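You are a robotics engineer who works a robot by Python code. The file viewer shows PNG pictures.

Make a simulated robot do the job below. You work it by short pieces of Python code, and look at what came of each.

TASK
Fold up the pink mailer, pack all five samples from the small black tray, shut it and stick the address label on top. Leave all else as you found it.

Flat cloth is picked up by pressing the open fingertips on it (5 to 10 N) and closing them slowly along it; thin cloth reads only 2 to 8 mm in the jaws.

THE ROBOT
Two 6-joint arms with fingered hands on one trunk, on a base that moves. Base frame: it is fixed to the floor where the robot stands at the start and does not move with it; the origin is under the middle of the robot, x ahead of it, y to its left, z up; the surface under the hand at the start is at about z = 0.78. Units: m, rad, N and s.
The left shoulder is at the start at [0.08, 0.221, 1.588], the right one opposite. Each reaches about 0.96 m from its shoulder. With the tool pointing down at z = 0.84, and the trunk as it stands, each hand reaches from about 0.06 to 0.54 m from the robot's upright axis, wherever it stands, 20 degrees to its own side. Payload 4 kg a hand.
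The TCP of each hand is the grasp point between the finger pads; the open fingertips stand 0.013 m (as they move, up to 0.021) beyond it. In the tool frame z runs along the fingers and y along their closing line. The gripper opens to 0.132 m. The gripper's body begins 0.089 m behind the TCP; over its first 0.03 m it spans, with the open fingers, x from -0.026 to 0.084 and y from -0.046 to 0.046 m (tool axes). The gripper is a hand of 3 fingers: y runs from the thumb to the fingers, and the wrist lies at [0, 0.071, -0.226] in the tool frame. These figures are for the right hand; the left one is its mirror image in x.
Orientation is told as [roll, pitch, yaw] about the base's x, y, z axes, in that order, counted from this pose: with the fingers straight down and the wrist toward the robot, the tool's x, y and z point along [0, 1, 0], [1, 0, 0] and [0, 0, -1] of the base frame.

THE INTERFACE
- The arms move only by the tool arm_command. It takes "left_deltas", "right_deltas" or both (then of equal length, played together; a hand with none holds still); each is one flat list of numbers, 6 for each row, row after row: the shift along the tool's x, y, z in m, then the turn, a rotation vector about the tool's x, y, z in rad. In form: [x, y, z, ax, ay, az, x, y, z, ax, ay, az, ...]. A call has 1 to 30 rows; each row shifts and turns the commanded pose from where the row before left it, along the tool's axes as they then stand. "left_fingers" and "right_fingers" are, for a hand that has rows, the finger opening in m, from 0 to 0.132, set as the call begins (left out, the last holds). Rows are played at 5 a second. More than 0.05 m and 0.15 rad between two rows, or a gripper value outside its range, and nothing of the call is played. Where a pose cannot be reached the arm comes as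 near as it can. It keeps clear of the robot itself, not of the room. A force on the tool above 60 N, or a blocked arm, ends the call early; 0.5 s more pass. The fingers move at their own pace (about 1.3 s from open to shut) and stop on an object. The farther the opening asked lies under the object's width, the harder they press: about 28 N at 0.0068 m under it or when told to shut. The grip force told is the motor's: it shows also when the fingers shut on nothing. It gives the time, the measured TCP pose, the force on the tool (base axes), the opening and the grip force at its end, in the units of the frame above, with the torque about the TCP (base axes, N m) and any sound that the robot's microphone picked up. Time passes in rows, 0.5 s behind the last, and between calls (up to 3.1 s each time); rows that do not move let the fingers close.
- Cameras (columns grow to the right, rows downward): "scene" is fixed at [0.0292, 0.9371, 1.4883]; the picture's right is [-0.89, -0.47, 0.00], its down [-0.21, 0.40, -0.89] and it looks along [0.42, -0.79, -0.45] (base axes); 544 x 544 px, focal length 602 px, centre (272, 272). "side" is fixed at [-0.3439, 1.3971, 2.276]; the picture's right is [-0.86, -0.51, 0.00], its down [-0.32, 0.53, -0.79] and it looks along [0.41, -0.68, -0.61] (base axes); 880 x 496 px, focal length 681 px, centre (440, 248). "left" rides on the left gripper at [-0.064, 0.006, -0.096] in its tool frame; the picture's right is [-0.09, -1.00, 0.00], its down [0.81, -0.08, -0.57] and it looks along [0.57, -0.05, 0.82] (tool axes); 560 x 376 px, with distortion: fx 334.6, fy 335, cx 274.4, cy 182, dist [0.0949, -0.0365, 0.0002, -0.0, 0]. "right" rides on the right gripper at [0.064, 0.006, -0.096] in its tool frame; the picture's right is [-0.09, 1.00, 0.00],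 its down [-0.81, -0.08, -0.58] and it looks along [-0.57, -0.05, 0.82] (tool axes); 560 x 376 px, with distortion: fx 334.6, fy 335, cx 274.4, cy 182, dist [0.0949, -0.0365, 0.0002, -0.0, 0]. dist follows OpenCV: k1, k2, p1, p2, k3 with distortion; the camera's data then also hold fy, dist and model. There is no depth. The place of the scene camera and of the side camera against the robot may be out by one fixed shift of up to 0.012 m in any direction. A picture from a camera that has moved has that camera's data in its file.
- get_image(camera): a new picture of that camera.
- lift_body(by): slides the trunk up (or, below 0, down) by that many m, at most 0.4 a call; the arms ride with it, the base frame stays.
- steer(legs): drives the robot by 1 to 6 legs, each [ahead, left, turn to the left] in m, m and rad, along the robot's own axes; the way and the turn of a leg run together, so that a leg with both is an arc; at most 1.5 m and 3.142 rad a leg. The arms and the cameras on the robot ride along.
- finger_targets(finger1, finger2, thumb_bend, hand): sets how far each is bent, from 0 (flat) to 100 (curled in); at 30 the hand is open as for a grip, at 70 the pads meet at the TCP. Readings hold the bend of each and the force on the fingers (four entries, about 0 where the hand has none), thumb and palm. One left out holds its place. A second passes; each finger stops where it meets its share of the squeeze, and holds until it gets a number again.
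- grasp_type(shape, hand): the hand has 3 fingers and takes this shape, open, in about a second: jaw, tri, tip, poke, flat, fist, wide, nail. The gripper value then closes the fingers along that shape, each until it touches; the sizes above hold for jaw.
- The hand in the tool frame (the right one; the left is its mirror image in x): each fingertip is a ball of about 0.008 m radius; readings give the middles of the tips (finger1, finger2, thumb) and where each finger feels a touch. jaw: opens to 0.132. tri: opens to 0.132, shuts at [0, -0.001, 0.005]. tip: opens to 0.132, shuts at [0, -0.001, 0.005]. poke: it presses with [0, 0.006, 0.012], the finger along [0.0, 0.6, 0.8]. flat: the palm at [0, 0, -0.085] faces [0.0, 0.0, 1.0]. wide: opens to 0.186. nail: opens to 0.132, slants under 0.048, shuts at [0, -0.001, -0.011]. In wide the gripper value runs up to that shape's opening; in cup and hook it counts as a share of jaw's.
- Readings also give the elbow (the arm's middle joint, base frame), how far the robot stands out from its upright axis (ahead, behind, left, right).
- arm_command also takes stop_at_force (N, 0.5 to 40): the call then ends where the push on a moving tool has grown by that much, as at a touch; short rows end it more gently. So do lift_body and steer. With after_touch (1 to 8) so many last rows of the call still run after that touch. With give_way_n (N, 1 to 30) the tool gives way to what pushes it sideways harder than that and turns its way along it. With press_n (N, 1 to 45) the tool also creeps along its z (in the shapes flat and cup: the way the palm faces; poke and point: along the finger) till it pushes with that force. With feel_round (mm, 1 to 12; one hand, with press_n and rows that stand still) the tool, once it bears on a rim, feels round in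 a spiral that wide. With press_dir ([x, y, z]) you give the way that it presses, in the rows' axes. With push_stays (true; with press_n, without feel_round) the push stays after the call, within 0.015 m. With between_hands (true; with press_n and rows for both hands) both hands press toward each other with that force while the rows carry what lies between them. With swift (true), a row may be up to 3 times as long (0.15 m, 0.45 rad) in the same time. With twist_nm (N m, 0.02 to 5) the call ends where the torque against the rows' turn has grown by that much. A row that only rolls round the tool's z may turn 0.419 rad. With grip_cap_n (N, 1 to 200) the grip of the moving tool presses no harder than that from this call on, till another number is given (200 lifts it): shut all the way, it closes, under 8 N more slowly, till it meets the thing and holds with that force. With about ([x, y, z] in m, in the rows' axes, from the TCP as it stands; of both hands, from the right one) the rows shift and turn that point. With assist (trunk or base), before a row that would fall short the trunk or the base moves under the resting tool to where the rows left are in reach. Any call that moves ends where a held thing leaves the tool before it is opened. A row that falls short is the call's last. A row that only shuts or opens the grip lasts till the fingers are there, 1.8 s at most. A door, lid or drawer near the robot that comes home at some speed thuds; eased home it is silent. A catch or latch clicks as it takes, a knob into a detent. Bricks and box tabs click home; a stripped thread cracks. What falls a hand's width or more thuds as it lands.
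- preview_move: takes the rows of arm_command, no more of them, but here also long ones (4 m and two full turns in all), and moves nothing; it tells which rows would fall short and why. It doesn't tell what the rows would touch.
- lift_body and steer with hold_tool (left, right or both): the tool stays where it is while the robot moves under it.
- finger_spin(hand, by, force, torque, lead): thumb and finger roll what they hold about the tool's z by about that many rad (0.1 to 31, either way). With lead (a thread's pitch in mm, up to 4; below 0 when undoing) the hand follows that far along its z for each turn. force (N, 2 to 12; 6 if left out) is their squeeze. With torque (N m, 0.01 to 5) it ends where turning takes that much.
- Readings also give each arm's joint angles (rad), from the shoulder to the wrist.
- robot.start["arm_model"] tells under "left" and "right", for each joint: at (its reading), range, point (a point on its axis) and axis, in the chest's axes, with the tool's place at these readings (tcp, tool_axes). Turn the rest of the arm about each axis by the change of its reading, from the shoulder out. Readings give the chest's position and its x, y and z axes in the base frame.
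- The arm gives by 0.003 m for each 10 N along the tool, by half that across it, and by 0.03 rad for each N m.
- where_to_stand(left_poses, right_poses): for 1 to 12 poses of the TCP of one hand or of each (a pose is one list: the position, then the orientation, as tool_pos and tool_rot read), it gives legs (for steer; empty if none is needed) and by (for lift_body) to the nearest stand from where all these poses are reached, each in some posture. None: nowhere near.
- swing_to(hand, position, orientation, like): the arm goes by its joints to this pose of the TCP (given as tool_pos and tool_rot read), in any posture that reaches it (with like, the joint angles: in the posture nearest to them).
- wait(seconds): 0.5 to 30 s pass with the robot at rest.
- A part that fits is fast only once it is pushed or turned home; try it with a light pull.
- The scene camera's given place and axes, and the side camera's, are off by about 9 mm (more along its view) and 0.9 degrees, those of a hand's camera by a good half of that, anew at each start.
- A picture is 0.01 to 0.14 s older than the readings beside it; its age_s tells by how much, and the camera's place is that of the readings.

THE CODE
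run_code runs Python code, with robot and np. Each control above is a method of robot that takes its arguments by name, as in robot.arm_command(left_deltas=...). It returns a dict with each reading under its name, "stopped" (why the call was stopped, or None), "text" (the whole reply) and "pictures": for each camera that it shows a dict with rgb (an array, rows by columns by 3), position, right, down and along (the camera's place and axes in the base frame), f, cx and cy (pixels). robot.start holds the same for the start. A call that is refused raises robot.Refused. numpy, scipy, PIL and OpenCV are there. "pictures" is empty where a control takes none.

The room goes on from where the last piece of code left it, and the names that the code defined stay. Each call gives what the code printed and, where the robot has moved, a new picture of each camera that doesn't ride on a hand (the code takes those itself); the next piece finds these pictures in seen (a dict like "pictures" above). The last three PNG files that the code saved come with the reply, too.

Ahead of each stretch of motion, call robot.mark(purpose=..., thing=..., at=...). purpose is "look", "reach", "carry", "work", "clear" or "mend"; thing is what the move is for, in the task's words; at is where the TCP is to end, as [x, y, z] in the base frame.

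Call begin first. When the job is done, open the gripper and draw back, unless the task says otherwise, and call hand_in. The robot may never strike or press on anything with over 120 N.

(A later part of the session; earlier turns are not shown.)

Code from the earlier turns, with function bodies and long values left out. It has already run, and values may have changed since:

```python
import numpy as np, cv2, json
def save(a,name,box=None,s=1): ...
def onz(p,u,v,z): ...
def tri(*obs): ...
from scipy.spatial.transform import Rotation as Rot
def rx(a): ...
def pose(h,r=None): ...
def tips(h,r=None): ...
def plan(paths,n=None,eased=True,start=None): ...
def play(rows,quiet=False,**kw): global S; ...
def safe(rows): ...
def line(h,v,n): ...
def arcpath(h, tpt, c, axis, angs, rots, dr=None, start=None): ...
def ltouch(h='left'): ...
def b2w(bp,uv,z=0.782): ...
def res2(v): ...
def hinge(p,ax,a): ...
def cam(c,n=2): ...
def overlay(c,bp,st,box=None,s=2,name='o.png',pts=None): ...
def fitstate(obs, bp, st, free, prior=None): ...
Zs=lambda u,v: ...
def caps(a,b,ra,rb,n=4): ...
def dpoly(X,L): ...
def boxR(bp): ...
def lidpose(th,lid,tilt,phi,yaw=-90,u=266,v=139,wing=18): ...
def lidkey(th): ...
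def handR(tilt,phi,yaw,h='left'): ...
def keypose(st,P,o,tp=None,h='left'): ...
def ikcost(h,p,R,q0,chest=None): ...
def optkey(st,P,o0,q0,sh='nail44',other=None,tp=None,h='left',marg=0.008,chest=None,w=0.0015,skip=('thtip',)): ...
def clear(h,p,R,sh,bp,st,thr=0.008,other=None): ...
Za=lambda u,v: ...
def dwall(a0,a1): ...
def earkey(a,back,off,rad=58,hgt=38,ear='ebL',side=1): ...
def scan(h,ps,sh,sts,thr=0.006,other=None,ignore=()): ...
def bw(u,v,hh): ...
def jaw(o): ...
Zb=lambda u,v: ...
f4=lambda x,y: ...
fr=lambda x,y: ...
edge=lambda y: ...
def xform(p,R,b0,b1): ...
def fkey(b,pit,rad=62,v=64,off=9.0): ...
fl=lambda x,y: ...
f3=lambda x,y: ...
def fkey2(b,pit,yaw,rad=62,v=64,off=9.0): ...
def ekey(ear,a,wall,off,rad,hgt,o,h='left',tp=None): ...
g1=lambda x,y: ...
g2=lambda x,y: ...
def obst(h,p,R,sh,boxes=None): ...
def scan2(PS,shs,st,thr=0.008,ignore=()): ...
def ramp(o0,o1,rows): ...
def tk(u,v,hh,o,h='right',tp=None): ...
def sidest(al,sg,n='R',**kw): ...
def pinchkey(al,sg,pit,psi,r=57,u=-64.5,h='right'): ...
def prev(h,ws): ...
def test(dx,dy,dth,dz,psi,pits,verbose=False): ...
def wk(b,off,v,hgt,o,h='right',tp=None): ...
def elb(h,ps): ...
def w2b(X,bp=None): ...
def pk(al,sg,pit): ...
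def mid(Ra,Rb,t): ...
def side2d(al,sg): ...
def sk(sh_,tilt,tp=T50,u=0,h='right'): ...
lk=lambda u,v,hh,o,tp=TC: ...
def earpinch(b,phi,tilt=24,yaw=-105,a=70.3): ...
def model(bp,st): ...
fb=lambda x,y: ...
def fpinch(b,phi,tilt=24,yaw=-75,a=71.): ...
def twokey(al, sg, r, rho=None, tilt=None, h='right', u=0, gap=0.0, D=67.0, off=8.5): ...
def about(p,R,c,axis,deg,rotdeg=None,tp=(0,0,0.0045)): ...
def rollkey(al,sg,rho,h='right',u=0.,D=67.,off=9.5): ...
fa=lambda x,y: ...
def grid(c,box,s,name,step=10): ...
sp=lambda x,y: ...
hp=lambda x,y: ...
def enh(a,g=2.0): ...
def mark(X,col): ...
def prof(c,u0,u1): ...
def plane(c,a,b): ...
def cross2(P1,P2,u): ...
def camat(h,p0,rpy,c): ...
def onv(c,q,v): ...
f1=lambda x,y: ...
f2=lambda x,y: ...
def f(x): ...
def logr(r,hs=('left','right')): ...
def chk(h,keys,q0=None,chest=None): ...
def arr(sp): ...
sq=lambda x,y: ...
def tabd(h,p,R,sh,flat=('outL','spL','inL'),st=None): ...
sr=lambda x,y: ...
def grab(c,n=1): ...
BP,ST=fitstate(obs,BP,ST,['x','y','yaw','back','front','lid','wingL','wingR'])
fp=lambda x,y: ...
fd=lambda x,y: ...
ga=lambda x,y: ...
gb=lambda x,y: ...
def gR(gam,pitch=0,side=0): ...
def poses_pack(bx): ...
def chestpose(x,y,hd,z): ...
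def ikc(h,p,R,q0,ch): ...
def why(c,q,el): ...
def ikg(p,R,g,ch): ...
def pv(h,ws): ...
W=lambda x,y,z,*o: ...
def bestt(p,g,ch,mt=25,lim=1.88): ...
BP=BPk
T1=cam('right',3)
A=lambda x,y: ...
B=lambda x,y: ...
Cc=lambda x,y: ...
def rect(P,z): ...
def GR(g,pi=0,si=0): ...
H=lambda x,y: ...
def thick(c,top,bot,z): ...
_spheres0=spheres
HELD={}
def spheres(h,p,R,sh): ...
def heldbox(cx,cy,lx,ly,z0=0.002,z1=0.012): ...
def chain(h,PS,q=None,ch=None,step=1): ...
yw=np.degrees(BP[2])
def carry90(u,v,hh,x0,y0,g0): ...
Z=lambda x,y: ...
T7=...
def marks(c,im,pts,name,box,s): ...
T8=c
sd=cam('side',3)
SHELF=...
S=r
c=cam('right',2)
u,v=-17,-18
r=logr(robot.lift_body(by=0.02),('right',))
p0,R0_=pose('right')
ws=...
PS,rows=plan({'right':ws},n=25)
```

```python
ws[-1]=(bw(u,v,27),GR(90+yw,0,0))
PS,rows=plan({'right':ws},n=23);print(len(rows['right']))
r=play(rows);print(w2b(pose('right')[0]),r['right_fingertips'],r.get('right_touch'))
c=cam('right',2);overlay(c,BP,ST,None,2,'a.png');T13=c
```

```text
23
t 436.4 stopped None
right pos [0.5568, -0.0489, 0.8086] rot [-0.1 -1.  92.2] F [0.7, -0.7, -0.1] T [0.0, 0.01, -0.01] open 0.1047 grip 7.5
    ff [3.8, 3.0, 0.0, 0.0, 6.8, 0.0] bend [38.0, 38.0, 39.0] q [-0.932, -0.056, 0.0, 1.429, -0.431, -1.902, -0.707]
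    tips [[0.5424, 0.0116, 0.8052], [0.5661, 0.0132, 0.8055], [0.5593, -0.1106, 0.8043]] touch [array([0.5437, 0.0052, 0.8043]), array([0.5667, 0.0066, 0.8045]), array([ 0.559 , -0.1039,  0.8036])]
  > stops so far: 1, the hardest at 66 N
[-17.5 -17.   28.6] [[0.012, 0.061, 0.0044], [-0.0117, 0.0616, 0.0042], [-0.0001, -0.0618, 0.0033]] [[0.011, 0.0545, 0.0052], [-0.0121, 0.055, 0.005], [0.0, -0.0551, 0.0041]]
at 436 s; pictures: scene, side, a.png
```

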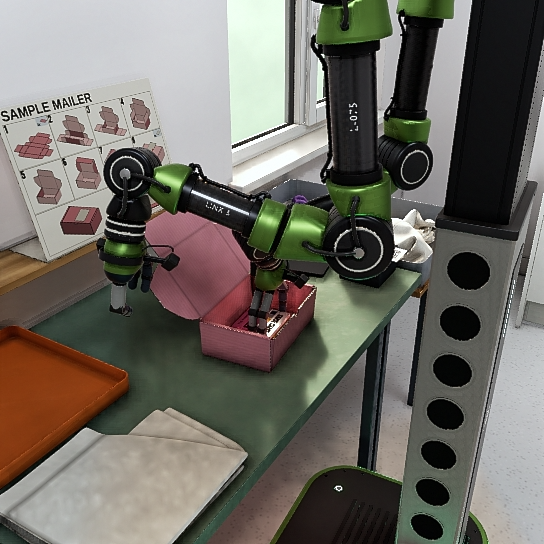

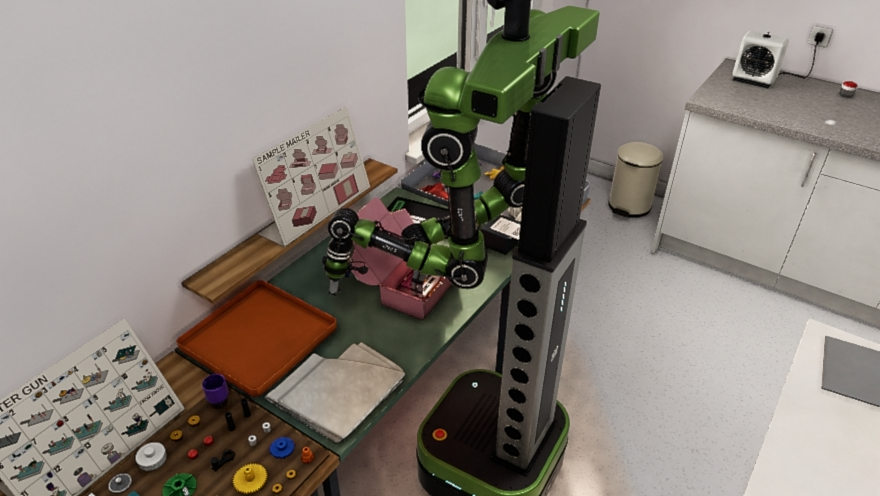

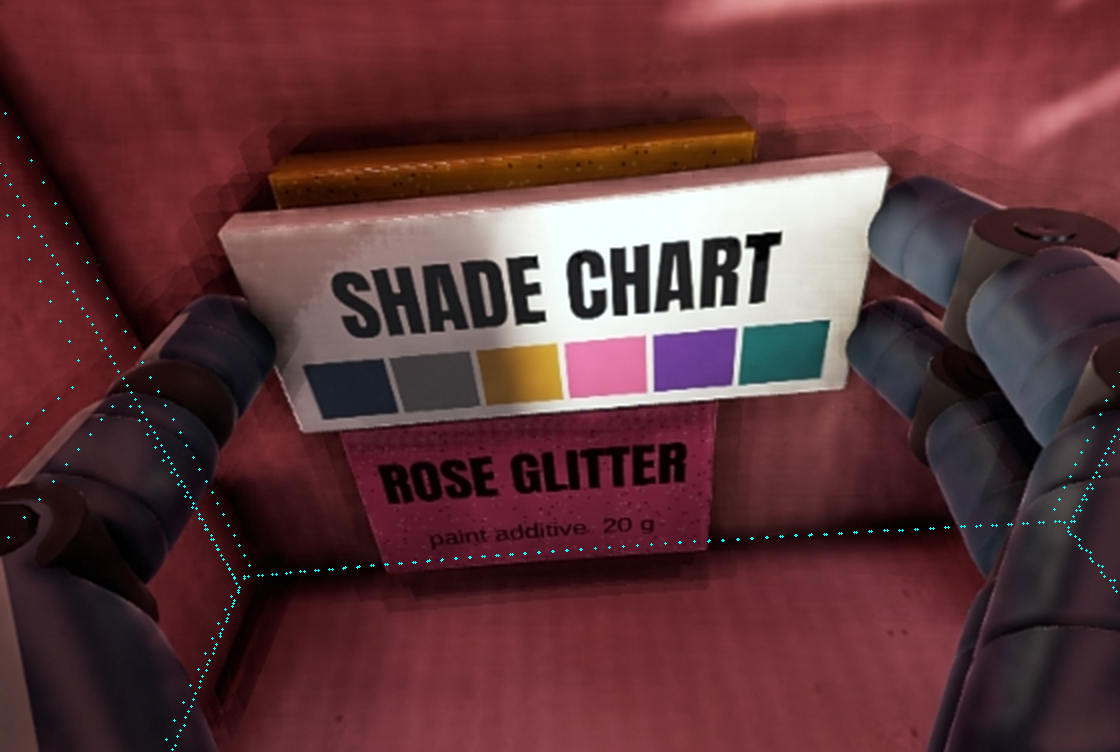

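```python
HELD['right']=None
p0,R0_=pose('right');p1=p0-[0,0,0.001]
gp=np.array([0.7753,-0.346,0.802]);Rg=gR(7.5)@rx(-0.5)
ws=[(bw(-17,-17,76),GR(90+yw,4,10)),(bw(-14,-24,121),GR(90+yw,5,15)),(bw(18,-116,137),GR(88,2,12)),((0.635,-0.29,0.89),GR(68,4,5)),((0.71,-0.345,0.855),GR(38,7,2)),((0.765,-0.348,0.83),GR(13,4,0)),(gp+[0,0,0.008],Rg),(gp,Rg)]
PS,rows=plan({'right':ws},n=20,start={'right':(p1,R0_)})
rows={'right':np.vstack([np.r_[R0_.T@(p1-p0),0,0,0],np.zeros((1,6)),rows['right']])};print(len(rows['right']))
ok=safe(rows);o=chain('right',PS)
w=scan2(PS,{'right':jaw(0.118),'left':jaw(0.036)},ST,thr=0.02,ignore=('table',))
for i,k in enumerate(PS['right']): print(i,np.round(k[0],3),o[i][3],obst('right',*k,jaw(0.118),SHELF))
```

```text
23
  ik worst row 2 0 q4 1.58 q6 -1.88 q7 -0.73 el 69 -227 | maxstep 0.19 | end 0 q4 0.67 q6 -1.82 q7 -0.27 el 279 -252
  near: {('r', 'th', 'inR'): (18.1, 3), ('r', 'thtip', 'inR'): (19.0, 5), ('r', 'th', 'spR'): (18.1, 3), ('r', 'thtip', 'spR'): (19.0, 5)}
0 [ 0.557 -0.049  0.808] 0 q4 1.42 q6 -1.90 q7 -0.71 el 86 -205 (326, 'palm')
1 [ 0.557 -0.049  0.815] 0 q4 1.48 q6 -1.89 q7 -0.72 el 80 -213 (325, 'palm')
2 [ 0.557 -0.049  0.83 ] 0 q4 1.58 q6 -1.88 q7 -0.73 el 69 -227 (325, 'palm')
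3 [ 0.557 -0.049  0.854] 0 q4 1.72 q6 -1.86 q7 -0.75 el 54 -246 (324, 'palm')
4 [ 0.559 -0.053  0.895] 0 q4 1.89 q6 -1.88 q7 -0.81 el 37 -262 (320, 'palm')
5 [ 0.568 -0.074  0.909] 0 q4 1.96 q6 -1.88 q7 -0.91 el 25 -265 (306, 'palm')
6 [ 0.586 -0.118  0.916] 0 q4 1.98 q6 -1.89 q7 -1.06 el 16 -258 (281, 'palm')
7 [ 0.6   -0.16   0.917] 0 q4 1.98 q6 -1.90 q7 -1.17 el 15 -247 (265, 'palm')
8 [ 0.611 -0.205  0.911] 0 q4 1.95 q6 -1.88 q7 -1.23 el 13 -238 (231, 'thtip')
9 [ 0.62  -0.248  0.902] 0 q4 1.92 q6 -1.84 q7 -1.26 el 15 -229 (188, 'thtip')
10 [ 0.631 -0.282  0.893] 0 q4 1.86 q6 -1.81 q7 -1.24 el 24 -221 (154, 'thtip')
11 [ 0.645 -0.303  0.885] 0 q4 1.79 q6 -1.82 q7 -1.18 el 42 -218 (135, 'thtip')
12 [ 0.662 -0.32   0.876] 0 q4 1.71 q6 -1.83 q7 -1.11 el 66 -218 (120, 'thtip')
13 [ 0.681 -0.334  0.868] 0 q4 1.62 q6 -1.85 q7 -1.02 el 91 -220 (109, 'thtip')
14 [ 0.7   -0.343  0.86 ] 0 q4 1.52 q6 -1.87 q7 -0.91 el 115 -224 (104, 'thtip')
15 [ 0.717 -0.346  0.852] 0 q4 1.44 q6 -1.88 q7 -0.79 el 136 -227 (107, 'thtip')
16 [ 0.733 -0.347  0.846] 0 q4 1.36 q6 -1.89 q7 -0.67 el 155 -231 (105, 'f2')
17 [ 0.749 -0.348  0.84 ] 0 q4 1.26 q6 -1.90 q7 -0.55 el 179 -235 (87, 'wrist')
18 [ 0.762 -0.348  0.833] 0 q4 1.11 q6 -1.92 q7 -0.43 el 211 -241 (62, 'wrist')
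19 [ 0.771 -0.347  0.823] 0 q4 0.91 q6 -1.91 q7 -0.33 el 246 -247 (37, 'wrist')
20 [ 0.775 -0.346  0.812] 0 q4 0.75 q6 -1.86 q7 -0.28 el 270 -250 (19, 'wrist')
21 [ 0.775 -0.346  0.802] 0 q4 0.67 q6 -1.82 q7 -0.27 el 279 -252 (11, 'wrist')
at 436 s; pictures: scene, side
```

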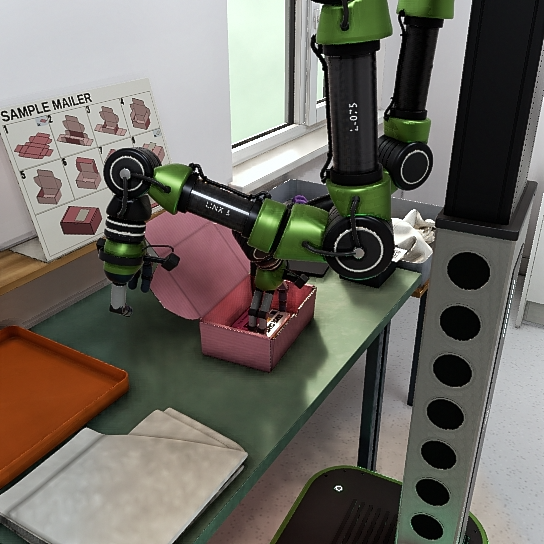

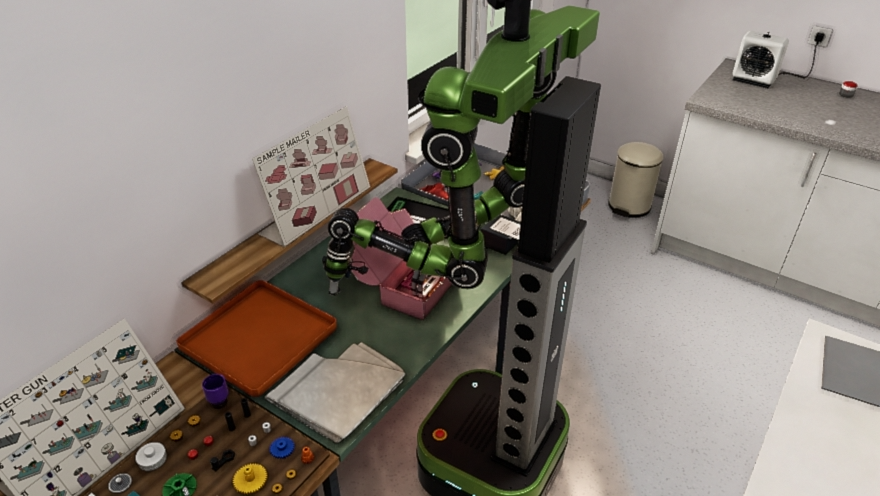

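```python
robot.mark(purpose='reach',thing='silver glitter sample',at=[0.7753,-0.346,0.797])
r=play(rows,right_fingers=0.117)
if not r['stopped']:
    r=play({'right':np.array([[0,0,0.0035,0,0,0]]*2)},stop_at_force=1.5)
    c=cam('right',3);save(enh(c['rgb'],1.4),'a.png',None,2);T14=c
```

```text
t 441.7 stopped None
right pos [0.7755, -0.3454, 0.801] rot [-0.3 -0.5  7.7] F [1.3, 0.2, 0.7] T [-0.04, 0.02, 0.0] open 0.1166 grip 0.0
    ff [0.1, 0.0, 0.0, 0.0, 0.1, 0.0] bend [34.0, 35.0, 35.0] q [0.157, 0.45, 0.0, 0.723, -0.192, -1.834, -0.272]
    tips [[0.8404, -0.3244, 0.7967], [0.842, -0.3488, 0.7952], [0.7079, -0.355, 0.7965]] touch None
  > stops so far: 1, the hardest at 66 N
t 443.0 stopped stopped in row 2 (right hand): the force on the tool changed by as much as was asked; the commanded pose now lies on the row's line, as far along as the tool got
right pos [0.775, -0.3462, 0.7967] rot [-0.3 -0.4  7.8] F [0.0, -0.3, 2.0] T [-0.04, 0.06, 0.0] open 0.1178 grip 0.2
    ff [0.1, 0.1, 0.0, 0.1, 1.3, 0.0] bend [34.0, 35.0, 34.0] q [0.157, 0.475, 0.0, 0.658, -0.192, -1.794, -0.265]
    tips [[0.8399, -0.3251, 0.7923], [0.8415, -0.3495, 0.7907], [0.7074, -0.3559, 0.7923]] touch [None, None, array([ 0.7073, -0.3557,  0.7834])]
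  > stops so far: 1, the hardest at 66 N
  > stopped in row 2 (right hand): the force on the tool changed by as much as was asked; the commanded pose now lies on the row's line, as far along as the tool got
at 443 s; pictures: scene, side, a.png
```

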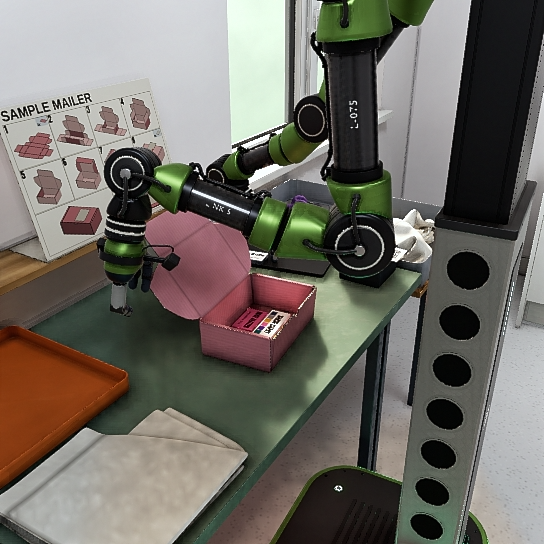

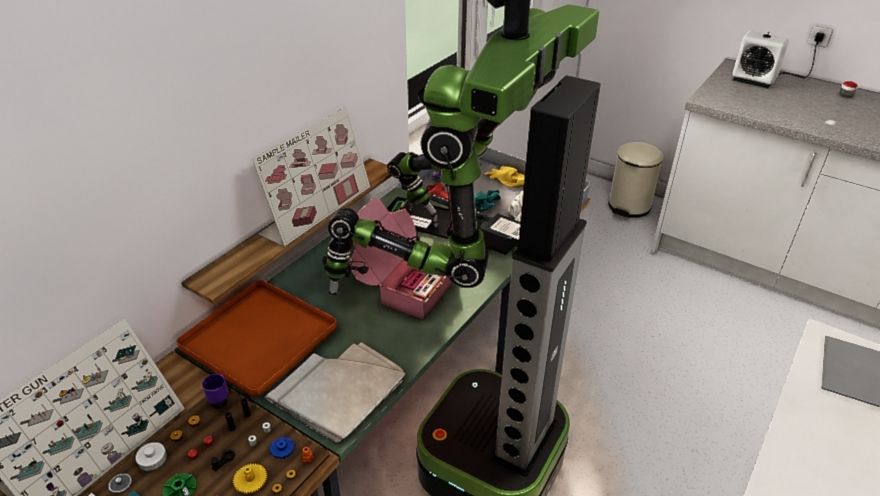

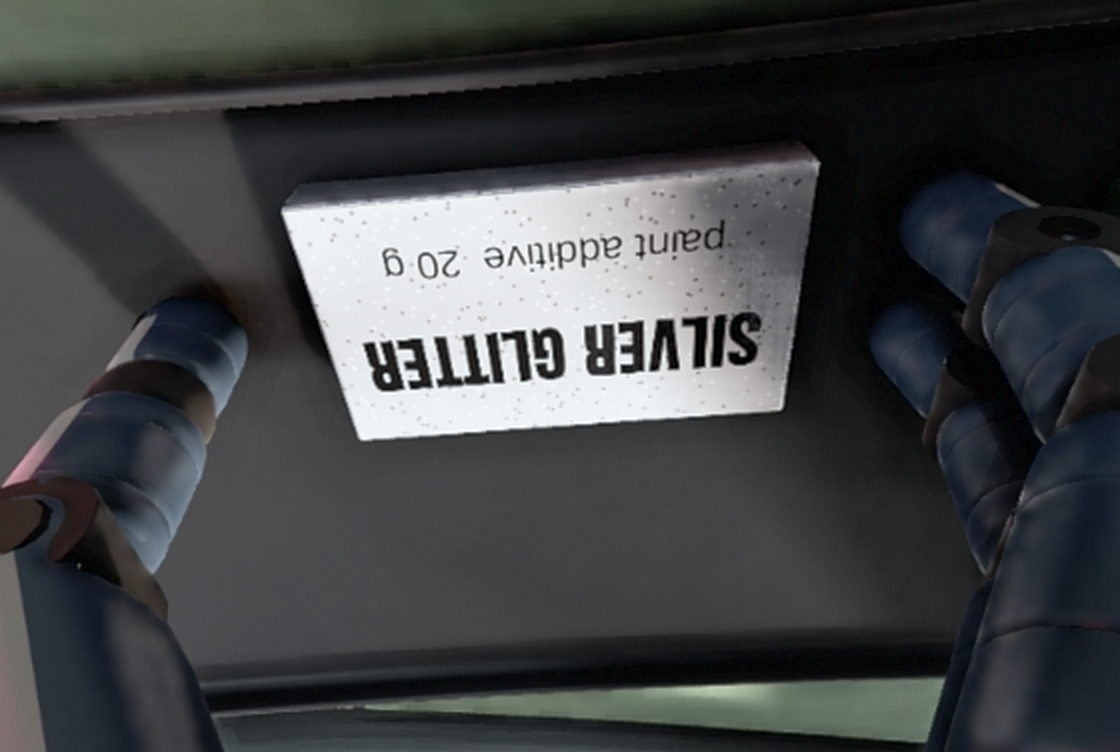

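```python
r=play({'right':np.array([[0,0,-0.0004,0,0,0]]*2+[[0]*6]*3)},right_fingers=0.06,grip_cap_n=8)
print(r['right_fingertips'],r.get('right_touch'))
HELD['right']=heldbox(0,0,0.05,0.085)
p0=pose('right')[0]
if 0.075<r['right_opening']<0.087 and r['right_finger forces'][4]>4:
    u,v=36,-24
    ws=[(p0+[-0.001,0,0.014],GR(8,1,0)),((0.762,-0.348,0.832),GR(14,5,0)),((0.71,-0.345,0.855),GR(38,7,2)),((0.635,-0.29,0.89),GR(68,4,5)),(bw(33,v-96,138),GR(88,2,12)),(bw(u-2,v-7,122),GR(90+yw,4,14)),(bw(u,v,75),GR(90+yw,2,8)),(bw(u,v,26.5),GR(90+yw,0,0))]
    PS,rows=plan({'right':ws},n=22);ok=safe(rows);o=chain('right',PS);print(len(rows['right']))
    w=scan2(PS,{'right':jaw(0.085),'left':jaw(0.036)},ST,thr=0.02,ignore=('table',))
    if ok and min([99]+[v_[0] for v_ in w.values()])>8:
        robot.mark(purpose='carry',thing='silver glitter sample',at=[float(x) for x in ws[-1][0]])
        r=play(rows);print(w2b(pose('right')[0]))
        c=cam('right',2);overlay(c,BP,ST,None,2,'a.png');T15=c
g=lambda c,p=0.45:(np.clip((c['rgb']/255.)**p,0,1)*255).astype(np.uint8)
save(g(T8),'b.png',(130,260,460,376),4);save(g(T7),'c.png',(140,200,460,320),4)
```

```text
t 444.4 stopped None
right pos [0.7757, -0.3469, 0.7982] rot [-0.3 -0.5  7.7] F [-1.3, 0.3, 1.0] T [0.02, 0.05, -0.01] open 0.0795 grip 7.7
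    ff [4.3, 3.2, 0.0, 0.0, 8.2, 0.0] bend [46.0, 46.0, 46.0] q [0.157, 0.473, 0.0, 0.661, -0.192, -1.798, -0.267]
    tips [[0.8222, -0.3294, 0.7934], [0.8251, -0.3519, 0.7933], [0.7274, -0.3534, 0.7937]] touch [array([ 0.8158, -0.33  ,  0.793 ]), array([ 0.8184, -0.3526,  0.7932]), array([ 0.732 , -0.3528,  0.792 ])]
  > stops so far: 1, the hardest at 66 N
[[0.0111, 0.0484, 0.0052], [-0.0116, 0.0482, 0.0054], [0.0001, -0.0488, 0.0041]] [[0.0114, 0.042, 0.0055], [-0.0114, 0.0415, 0.0054], [0.0001, -0.0441, 0.0058]]
  ik worst row 9 0 q4 1.65 q6 -1.84 q7 -1.05 el 81 -219 | maxstep 0.18 | end 0 q4 1.31 q6 -1.83 q7 -0.81 el 112 -181
22
  near: {('r', 'held', 'back'): (14.5, 22), ('r', 'held', 'lid'): (17.0, 19), ('r', 'f2', 'back'): (19.6, 22), ('r', 'f2', 'lid'): (20.0, 22)}
t 449.5 stopped None
right pos [0.6103, -0.051, 0.8064] rot [ 0.1 -0.9 92.1] F [0.0, -0.6, 1.4] T [-0.01, 0.0, 0.0] open 0.0797 grip 8.0
    ff [4.3, 3.4, 0.0, 0.0, 7.9, 0.0] bend [46.0, 46.0, 46.0] q [-0.813, 0.038, 0.0, 1.311, -0.483, -1.836, -0.801]
    tips [[0.5974, -0.003, 0.8019], [0.6201, -0.0023, 0.8017], [0.612, -0.0997, 0.8016]] touch [array([ 0.5965, -0.0092,  0.8024]), array([ 0.6205, -0.0083,  0.8007]), array([ 0.6121, -0.0937,  0.8014])]
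  > stops so far: 1, the hardest at 66 N
[ 35.9 -21.3  26.4]
at 449 s; pictures: scene, side, a.png, b.png, c.png
```

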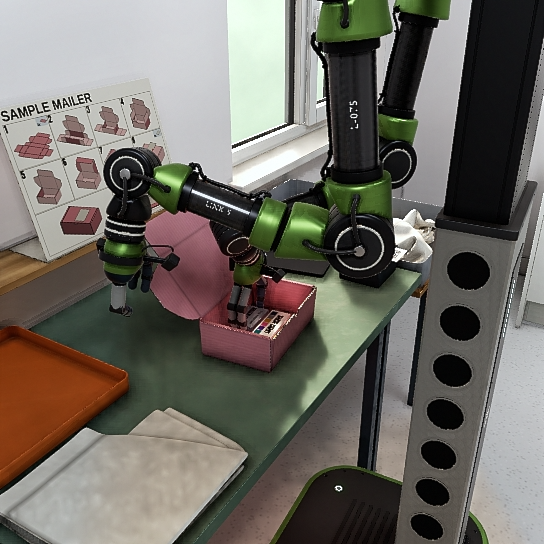

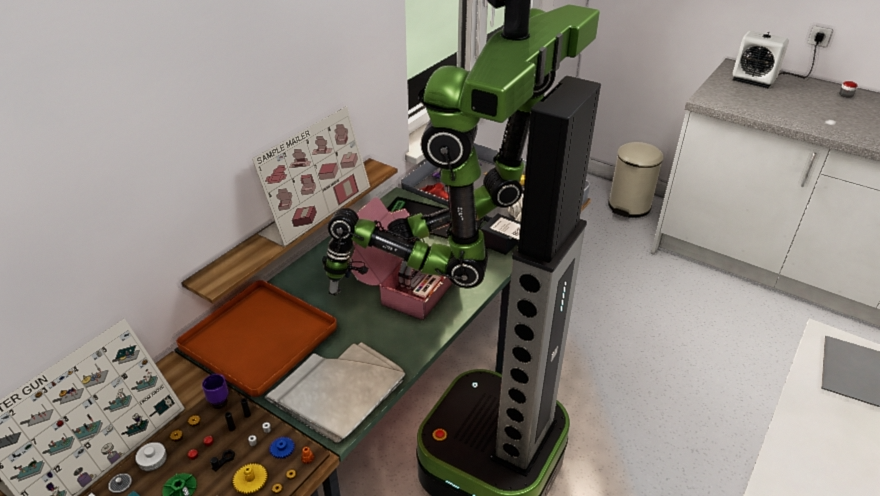

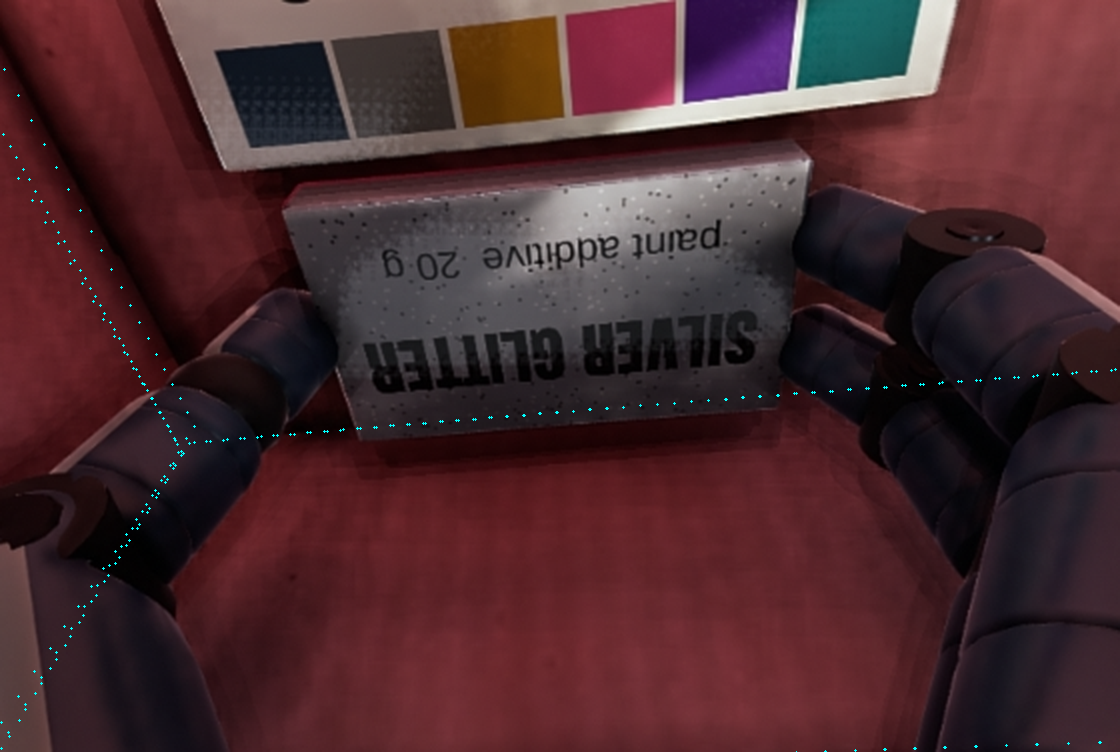

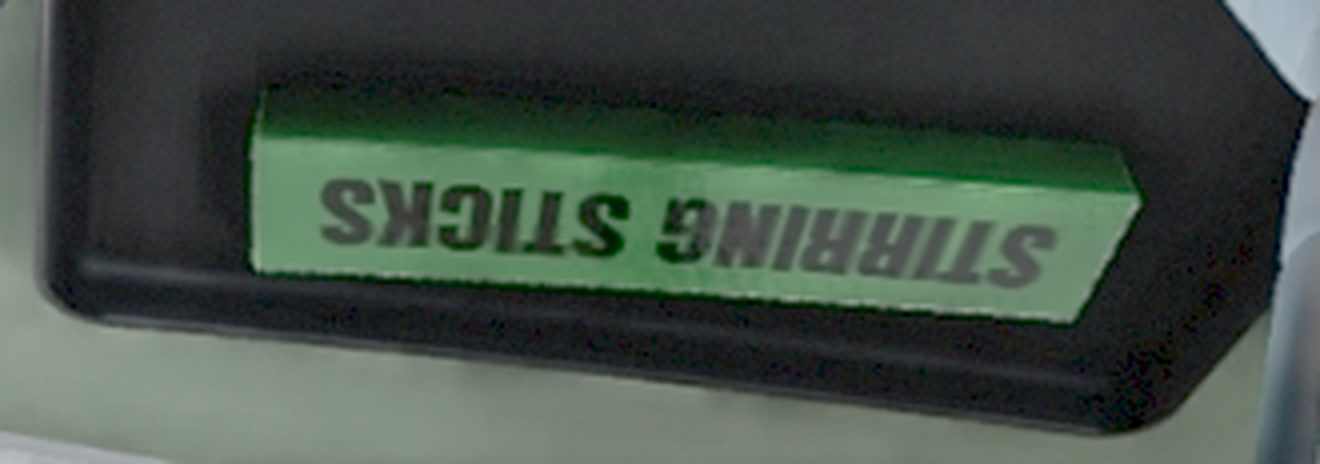

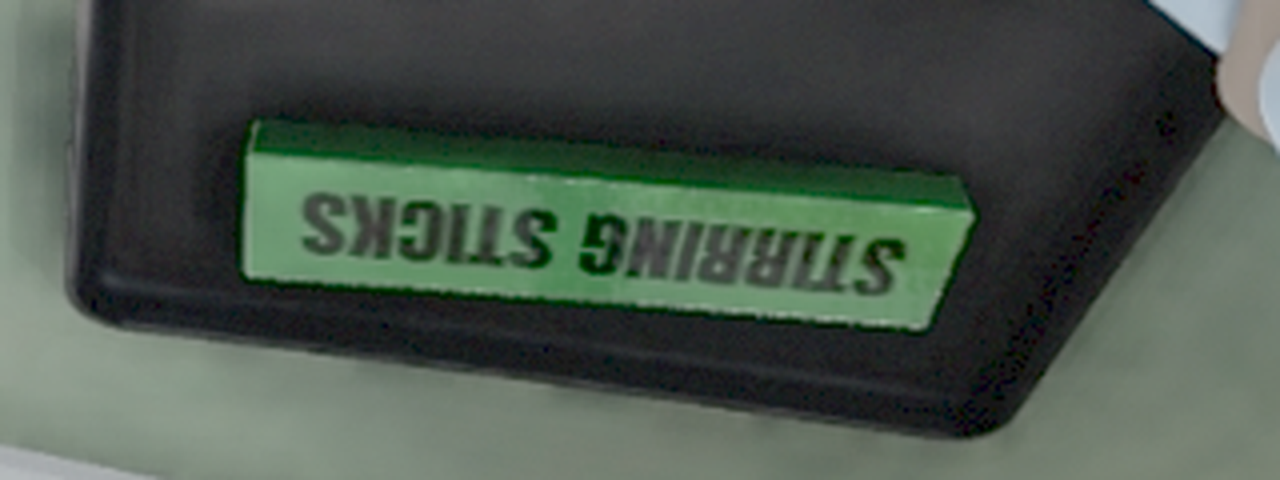

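```python
Z8=lambda x,y:(130+x/4-.5,260+y/4-.5);Z7=lambda x,y:(140+x/4-.5,200+y/4-.5)
for nm,a,b,c in [('FR',Z8(253,133),Z7(246,153),B(428,788)),('FL',Z8(1141,197),Z7(975,214),B(985,698)),('BL',Z8(1075,323),Z7(930,328),B(1008,787)),('BR',Z8(252,270),Z7(245,278),B(468,872)),('trayBR',Z8(62,308),Z7(85,315),B(368,905)),('trayBL',Z8(1160,425),Z7(1000,428),B(1128,845))]:
    X,e=tri((T8,*a),(T7,*b));print(nm,np.round(X,4),e, np.round(tri((T8,*a),(T1,*c))[0],4))
for z in (0.792,):
    for c,P in ((T8,[Z8(253,133),Z8(1141,197),Z8(1075,323),Z8(252,270)]),(T7,[Z7(246,153),Z7(975,214),Z7(930,328),Z7(245,278)])):
        X=np.array([onz(c,*p,z)[:2] for p in P]);print(np.round(X,4).tolist(),X.mean(0),np.linalg.norm(X[1]-X[0]),np.linalg.norm(X[2]-X[3]),np.linalg.norm(X[3]-X[0]),np.degrees(np.arctan2(*(X[1]+X[2]-X[0]-X[3])[::-1])))
print(thick(T8,Z8(253,133),Z8(263,90),0.792),thick(T8,Z8(1141,197),Z8(1120,150),0.792))
for nm,p,z in [('R outer',Z8(42,150),0.793),('R inner top',Z8(68,150),0.794),('R foot',Z8(105,150),0.784),('B foot',Z8(100,265),0.786),('B foot',Z8(1090,380),0.786),('B top',Z8(110,322),0.793),('B top',Z8(1100,432),0.793),('L outer',Z8(1262,320),0.793),('L outer',Z8(1190,400),0.793)]: print(nm,np.round(onz(T8,*p,z),4))
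for p in [(400,85),(400,100),(1000,10),(1000,32)]: print(np.round(onz(T14,*H(*p),0.794),4))
```

```text
FR [ 0.9069 -0.4322  0.7822] [array([-0., -0.]), array([ 0., -0.])] [ 0.8906 -0.4334  0.7942]
FL [ 0.8751 -0.3138  0.7854] [array([-1.1,  0.4]), array([ 0.8, -0.4])] [ 0.866  -0.3221  0.7927]
BL [ 0.9022 -0.308   0.787 ] [array([-0.2,  0. ]), array([ 0.1, -0.1])] [ 0.8928 -0.3158  0.7934]
BR [ 0.9336 -0.4255  0.7847] [array([0.3, 0. ]), array([-0.2, -0. ])] [ 0.9172 -0.4274  0.7952]
trayBR [ 0.9545 -0.4497  0.7827] [array([0.5, 0.1]), array([-0.4, -0.1])] [ 0.9238 -0.449   0.7994]
trayBL [ 0.9223 -0.2812  0.7871] [array([-1.1,  0.3]), array([ 0.8, -0.3])] [ 0.9121 -0.2897  0.7931]
[[0.8937, -0.4332], [0.8673, -0.3209], [0.8953, -0.3138], [0.9219, -0.4269]] [ 0.89456219 -0.37370231] 0.115329518164661 0.11616210575878601 0.02891869818978258 103.23982099869629
[[0.897, -0.4329], [0.8701, -0.3196], [0.8972, -0.3124], [0.9249, -0.4262]] [ 0.8972907  -0.37276843] 0.11646882006531854 0.11718063122742607 0.02866290969606966 103.49015012649474
(array([ 0.8937, -0.4332,  0.792 ]), np.float64(0.006500000000000001), np.float64(0.06986219941528109)) (array([ 0.8673, -0.3209,  0.792 ]), np.float64(0.007200000000000001), np.float64(0.2693810454319263))
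R outer [ 0.9034 -0.4571  0.793 ]
R inner top [ 0.9011 -0.454   0.794 ]
R foot [ 0.914  -0.4503  0.784 ]
B foot [ 0.9367 -0.4465  0.786 ]
B foot [ 0.9161 -0.2964  0.786 ]
B top [ 0.9379 -0.4429  0.793 ]
B top [ 0.9176 -0.2965  0.793 ]
L outer [ 0.8839 -0.2916  0.793 ]
L outer [ 0.9051 -0.2891  0.793 ]
[ 0.7504 -0.3074  0.794 ]
[ 0.7502 -0.3095  0.794 ]
[ 0.8332 -0.2951  0.794 ]
[ 0.8344 -0.2977  0.794 ]
at 449 s; pictures: none, as the robot has not moved
```

```python
HELD['right']=None
SHELF=[(np.array([0.886,-0.380,0.957]),np.array([1.02,-0.2,0.978])),(np.array([0.3,-0.9,0.7]),np.array([1.02,-0.498,0.828]))]
def stickpose(c,ang,th,z):
    a=np.array([np.cos(np.radians(ang)),np.sin(np.radians(ang)),0])
    R=Rot.from_rotvec(-a*np.radians(th)).as_matrix()@gR(ang-5.36)@rx(-0.5)
    return np.r_[c,z]-R@np.array([0.006,-0.0005,0.0042]),R
cs=np.array([0.8955,-0.3733])
for th in (12,15,17,19,21):
    out=[]
    for dz in (0,0.015):
        k=stickpose(cs,103.4,th,0.7925+dz);out.append(obst('right',*k,jaw(0.122),SHELF[:1]))
    k=stickpose(cs,103.4,th,0.7925)
    print(th,out,np.round(k[1][:,2],2),why(*ikg(*k,98,(np.array(S['chest position']),np.eye(3)))),[np.round(k[0]+k[1]@np.array(t),4).tolist() for t in [(0.012,0.0685,0.0052),(-0.012,0.0685,0.0052),(0,-0.0697,0.004)]])
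# real width of the hand's body, from the side camera picture of the right hand over the chart
save(sd['rgb'],'a.png',(395,140,455,220),12)
```

```text
12 [(-16, 'wrist'), (-16, 'wrist')] [ 0.2   0.06 -0.98] 0 q4 0.58 q6 -0.89 q7 -1.29 el 289 -243 [[0.88, -0.3058, 0.7922], [0.9032, -0.3026, 0.7972], [0.9112, -0.441, 0.792]]
15 [(-8, 'wrist'), (-8, 'wrist')] [ 0.25  0.07 -0.97] 0 q4 0.67 q6 -0.86 q7 -1.29 el 272 -243 [[0.88, -0.3058, 0.7922], [0.903, -0.3026, 0.7984], [0.9112, -0.441, 0.792]]
17 [(-2, 'wrist'), (-2, 'wrist')] [ 0.28  0.08 -0.96] 0 q4 0.71 q6 -0.84 q7 -1.28 el 262 -243 [[0.88, -0.3058, 0.7923], [0.9027, -0.3027, 0.7992], [0.9113, -0.4409, 0.792]]
19 [(4, 'wrist'), (4, 'wrist')] [ 0.32  0.08 -0.95] 0 q4 0.75 q6 -0.82 q7 -1.27 el 253 -243 [[0.88, -0.3058, 0.7923], [0.9025, -0.3027, 0.8001], [0.9113, -0.4409, 0.792]]
21 [(9, 'wrist'), (9, 'palm')] [ 0.35  0.09 -0.93] 0 q4 0.78 q6 -0.80 q7 -1.25 el 245 -243 [[0.88, -0.3058, 0.7923], [0.9022, -0.3028, 0.8009], [0.9113, -0.4409, 0.7919]]
at 449 s; pictures: a.png
```

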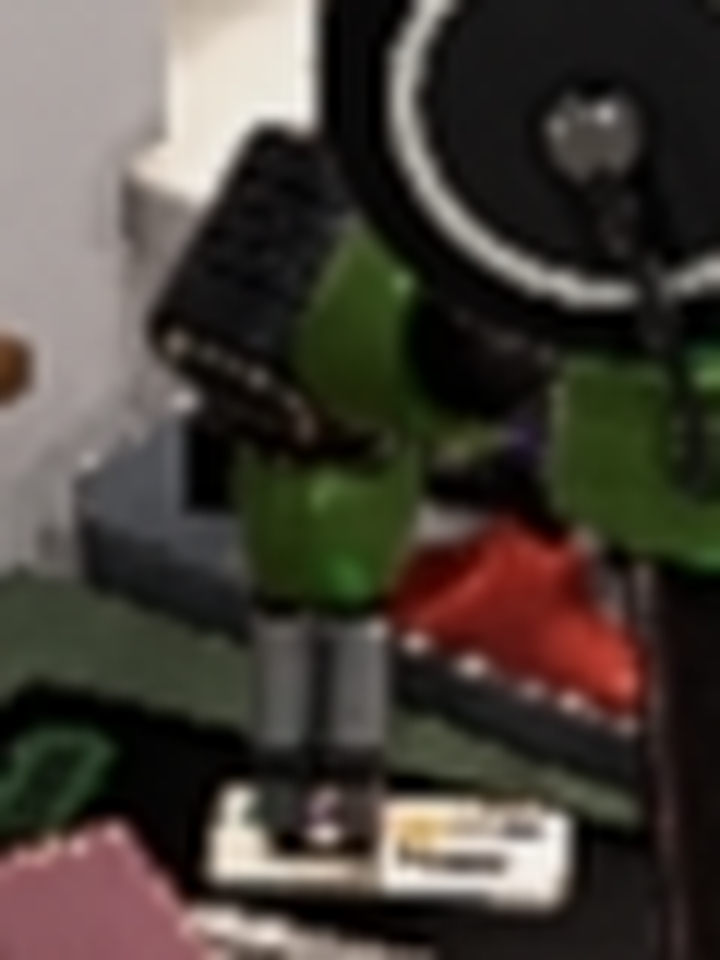

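```python
def spheres(h,p,R,sh):
    o=_spheres0(h,p,R,sh);sx=1 if h=='right' else -1
    o['clamp']=[(p+R@np.array([-0.036*sx,0.003,z]),0.012) for z in(-0.12,-0.142)]
    if HELD.get(h) is not None: o['held']=[(p+R@c,0.001) for c in HELD[h]]
    return o
for th in (24,27,30):
    print(th,[obst('right',*stickpose(cs+[dx,0],103.4,th,0.793+dz),jaw(0.122),SHELF[:1]) for dx,dz in ((0,0),(0,0.012),(-0.012,0.018))])
kh=stickpose(cs+[-0.014,-0.002],103.4,28,0.793+0.02)
p0,R0_=pose('right')
ws=[(bw(35,-20,76),GR(90+yw,2,8)),(bw(33,-24,122),GR(90+yw,4,14)),(bw(36,-120,138),GR(93,1,12)),((0.645,-0.30,0.897),GR(95,3,5)),((0.76,-0.372,0.855),GR(97,17,3)),kh]
PS,rows=plan({'right':ws},n=20)
rows={'right':np.vstack([np.zeros((2,6)),rows['right']])};print(len(rows['right']))
ok=safe(rows);o=chain('right',PS)
w=scan2(PS,{'right':jaw(0.123),'left':jaw(0.036)},ST,thr=0.02,ignore=('table',))
print([obst('right',*k,jaw(0.123),SHELF) for k in PS['right'][-5:]])
```

```text
24 [(5, 'clamp'), (-1, 'clamp'), (9, 'clamp')]
27 [(11, 'clamp'), (7, 'clamp'), (14, 'clamp')]
30 [(19, 'clamp'), (14, 'clamp'), (20, 'clamp')]
22
  ik worst row 19 0 q4 1.10 q6 -0.79 q7 -1.33 el 179 -237 | maxstep 0.18 | end 0 q4 1.05 q6 -0.76 q7 -1.30 el 190 -239
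  near: {('r', 'f2', 'back'): (19.5, 0), ('r', 'f2', 'lid'): (19.9, 0), ('r', 'th', 'ebR'): (16.7, 0), ('r', 'thtip', 'ebR'): (16.0, 0), ('r', 'th', 'outR'): (19.7, 0), ('r', 'thtip', 'outR'): (19.0, 0), ('r', 'th', 'spR'): (13.7, 3), ('r', 'th', 'inR'): (13.2, 0), ('r', 'thtip', 'inR'): (12.5, 0), ('r', 'thtip', 'spR'): (19.0, 3)}
[(49, 'thtip'), (47, 'thtip'), (37, 'clamp'), (23, 'clamp'), (17, 'clamp')]
at 449 s; pictures: scene, side
```

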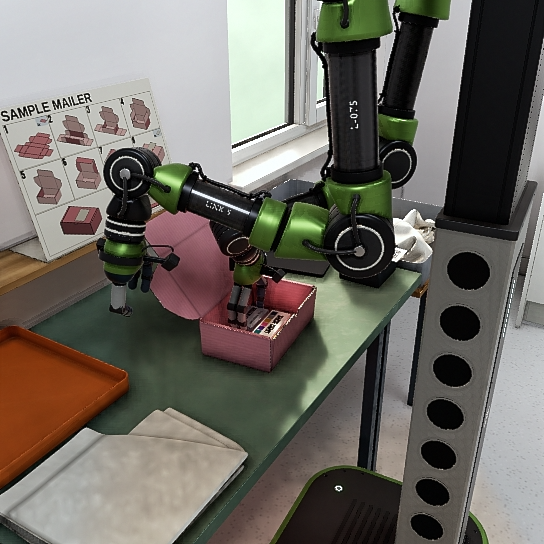

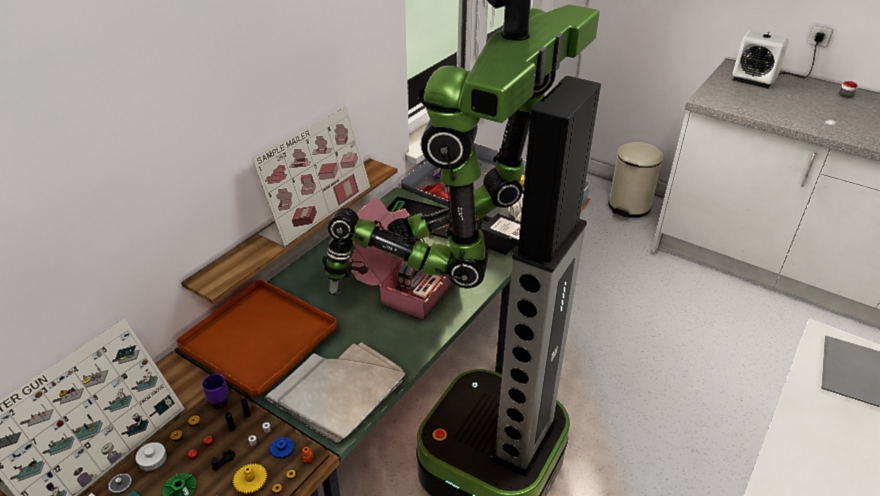

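```python
robot.mark(purpose='reach',thing='stirring sticks sample',at=[float(x) for x in stickpose(cs,103.4,28,0.793)[0]])
r=play(rows,right_fingers=0.1235);print(r['right_fingertips'])
c=cam('right',4);T16=c
kg=stickpose(cs,103.4,28,0.792);pts=[]
for t in [(0.012,0.069,0.0052),(0,-0.0702,0.004)]:
    c0=kg[0]+kg[1]@np.array(t);pts+=[c0+0.008*np.array([np.cos(a),np.sin(a),0]) for a in np.linspace(0,6.28,20)]
a_=np.array([np.cos(np.radians(103.4)),np.sin(np.radians(103.4)),0]);b_=np.array([a_[1],-a_[0],0])
pts+=[np.r_[cs,0.792]+i*0.0575*a_+j*0.01425*b_ for i in(-1,1) for j in(-1,1)]
marks(c,g(c,0.55),pts,'a.png',(0,0,560,376),2)
```

```text
t 455.7 stopped None
right pos [0.8855, -0.3759, 0.8201] rot [-27.7  -2.8  98.8] F [1.1, -0.3, 0.0] T [0.01, 0.03, 0.0] open 0.1228 grip 0.0
    ff [0.1, 0.0, 0.0, 0.1, 0.0, 0.0] bend [32.0, 33.0, 33.0] q [0.175, 0.201, 0.0, 1.073, -0.726, -0.77, -1.302]
    tips [[0.8664, -0.3082, 0.8131], [0.8869, -0.3044, 0.8249], [0.8983, -0.4453, 0.8138]] touch None
  > stops so far: 1, the hardest at 66 N
[[0.0124, 0.0694, 0.0052], [-0.0115, 0.0706, 0.0045], [-0.0005, -0.0708, 0.0035]]
at 456 s; pictures: scene, side, a.png
```

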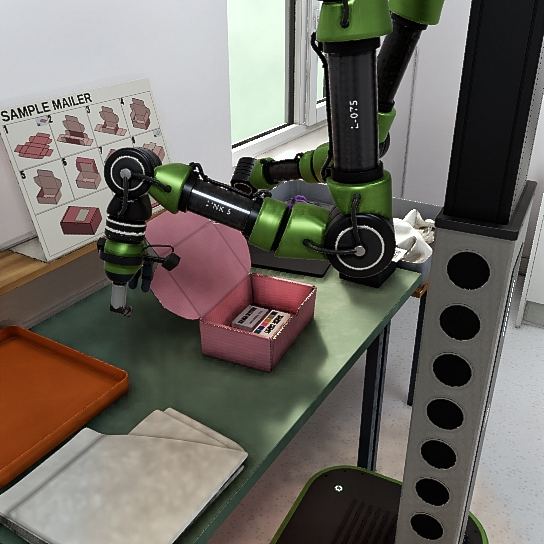

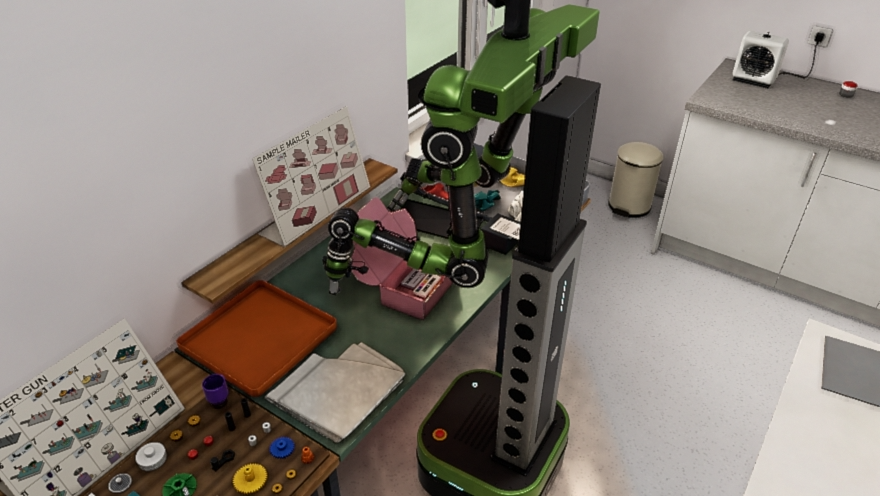

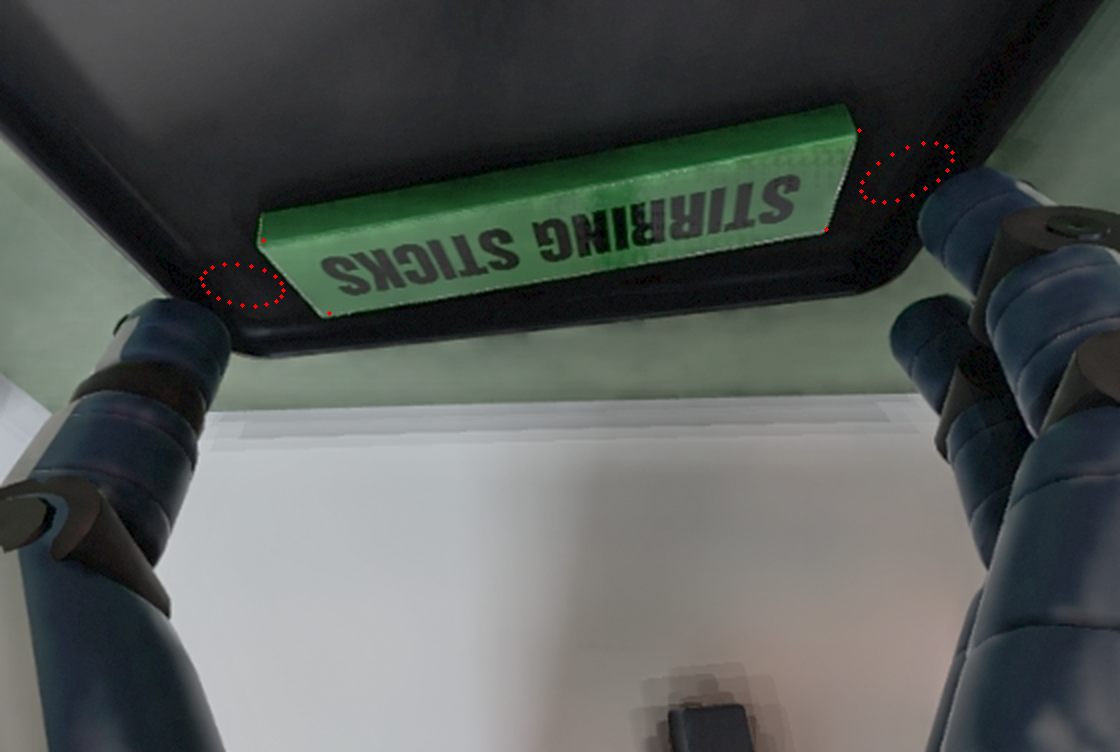

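```python
cs2=cs+[0.0003,-0.0008]
kg=stickpose(cs2,103.4,28,0.7975)
PS,rows=plan({'right':[stickpose(cs2+[-0.004,-0.0005],103.4,28,0.805),kg]},n=4)
r=play(rows,quiet=True);print(r['stopped'],np.round(tips('right'),4).tolist(),r['right_contact_force'])
dn=pose('right')[1].T@np.array([0,0,-0.003])
r=play({'right':np.array([np.r_[dn,0,0,0]]*3)},stop_at_force=2.0)
print(r['right_fingertips'],r.get('right_touch'))
c=cam('right',3);save(g(c,0.55),'a.png',None,2);T17=c
```

```text
None [[0.8788, -0.3075, 0.7974], [0.8992, -0.3036, 0.8093], [0.9114, -0.4444, 0.7977]] [0.1, 0.8, -0.2]
t 458.3 stopped stopped in row 3 (right hand): the force on the tool changed by as much as was asked; the commanded pose now lies on the row's line, as far along as the tool got
right pos [0.8992, -0.374, 0.7998] rot [-28.1  -2.9  99.1] F [0.0, -0.8, -0.2] T [-0.02, -0.02, 0.01] open 0.1229 grip 0.0
    ff [0.1, 0.1, 0.0, 0.0, 0.3, 0.1] bend [32.0, 33.0, 33.0] q [0.168, 0.276, 0.0, 0.904, -0.799, -0.7, -1.197]
    tips [[0.8798, -0.3064, 0.7929], [0.9002, -0.3025, 0.8048], [0.9124, -0.4434, 0.7934]] touch [None, None, array([ 0.912 , -0.4504,  0.7839])]
  > stops so far: 1, the hardest at 66 N
  > stopped in row 3 (right hand): the force on the tool changed by as much as was asked; the commanded pose now lies on the row's line, as far along as the tool got
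[[0.0124, 0.0694, 0.0052], [-0.0115, 0.0706, 0.0045], [-0.0005, -0.0708, 0.0035]] [None, None, [0.0051, -0.0782, 0.0109]]
at 458 s; pictures: scene, side, a.png
```

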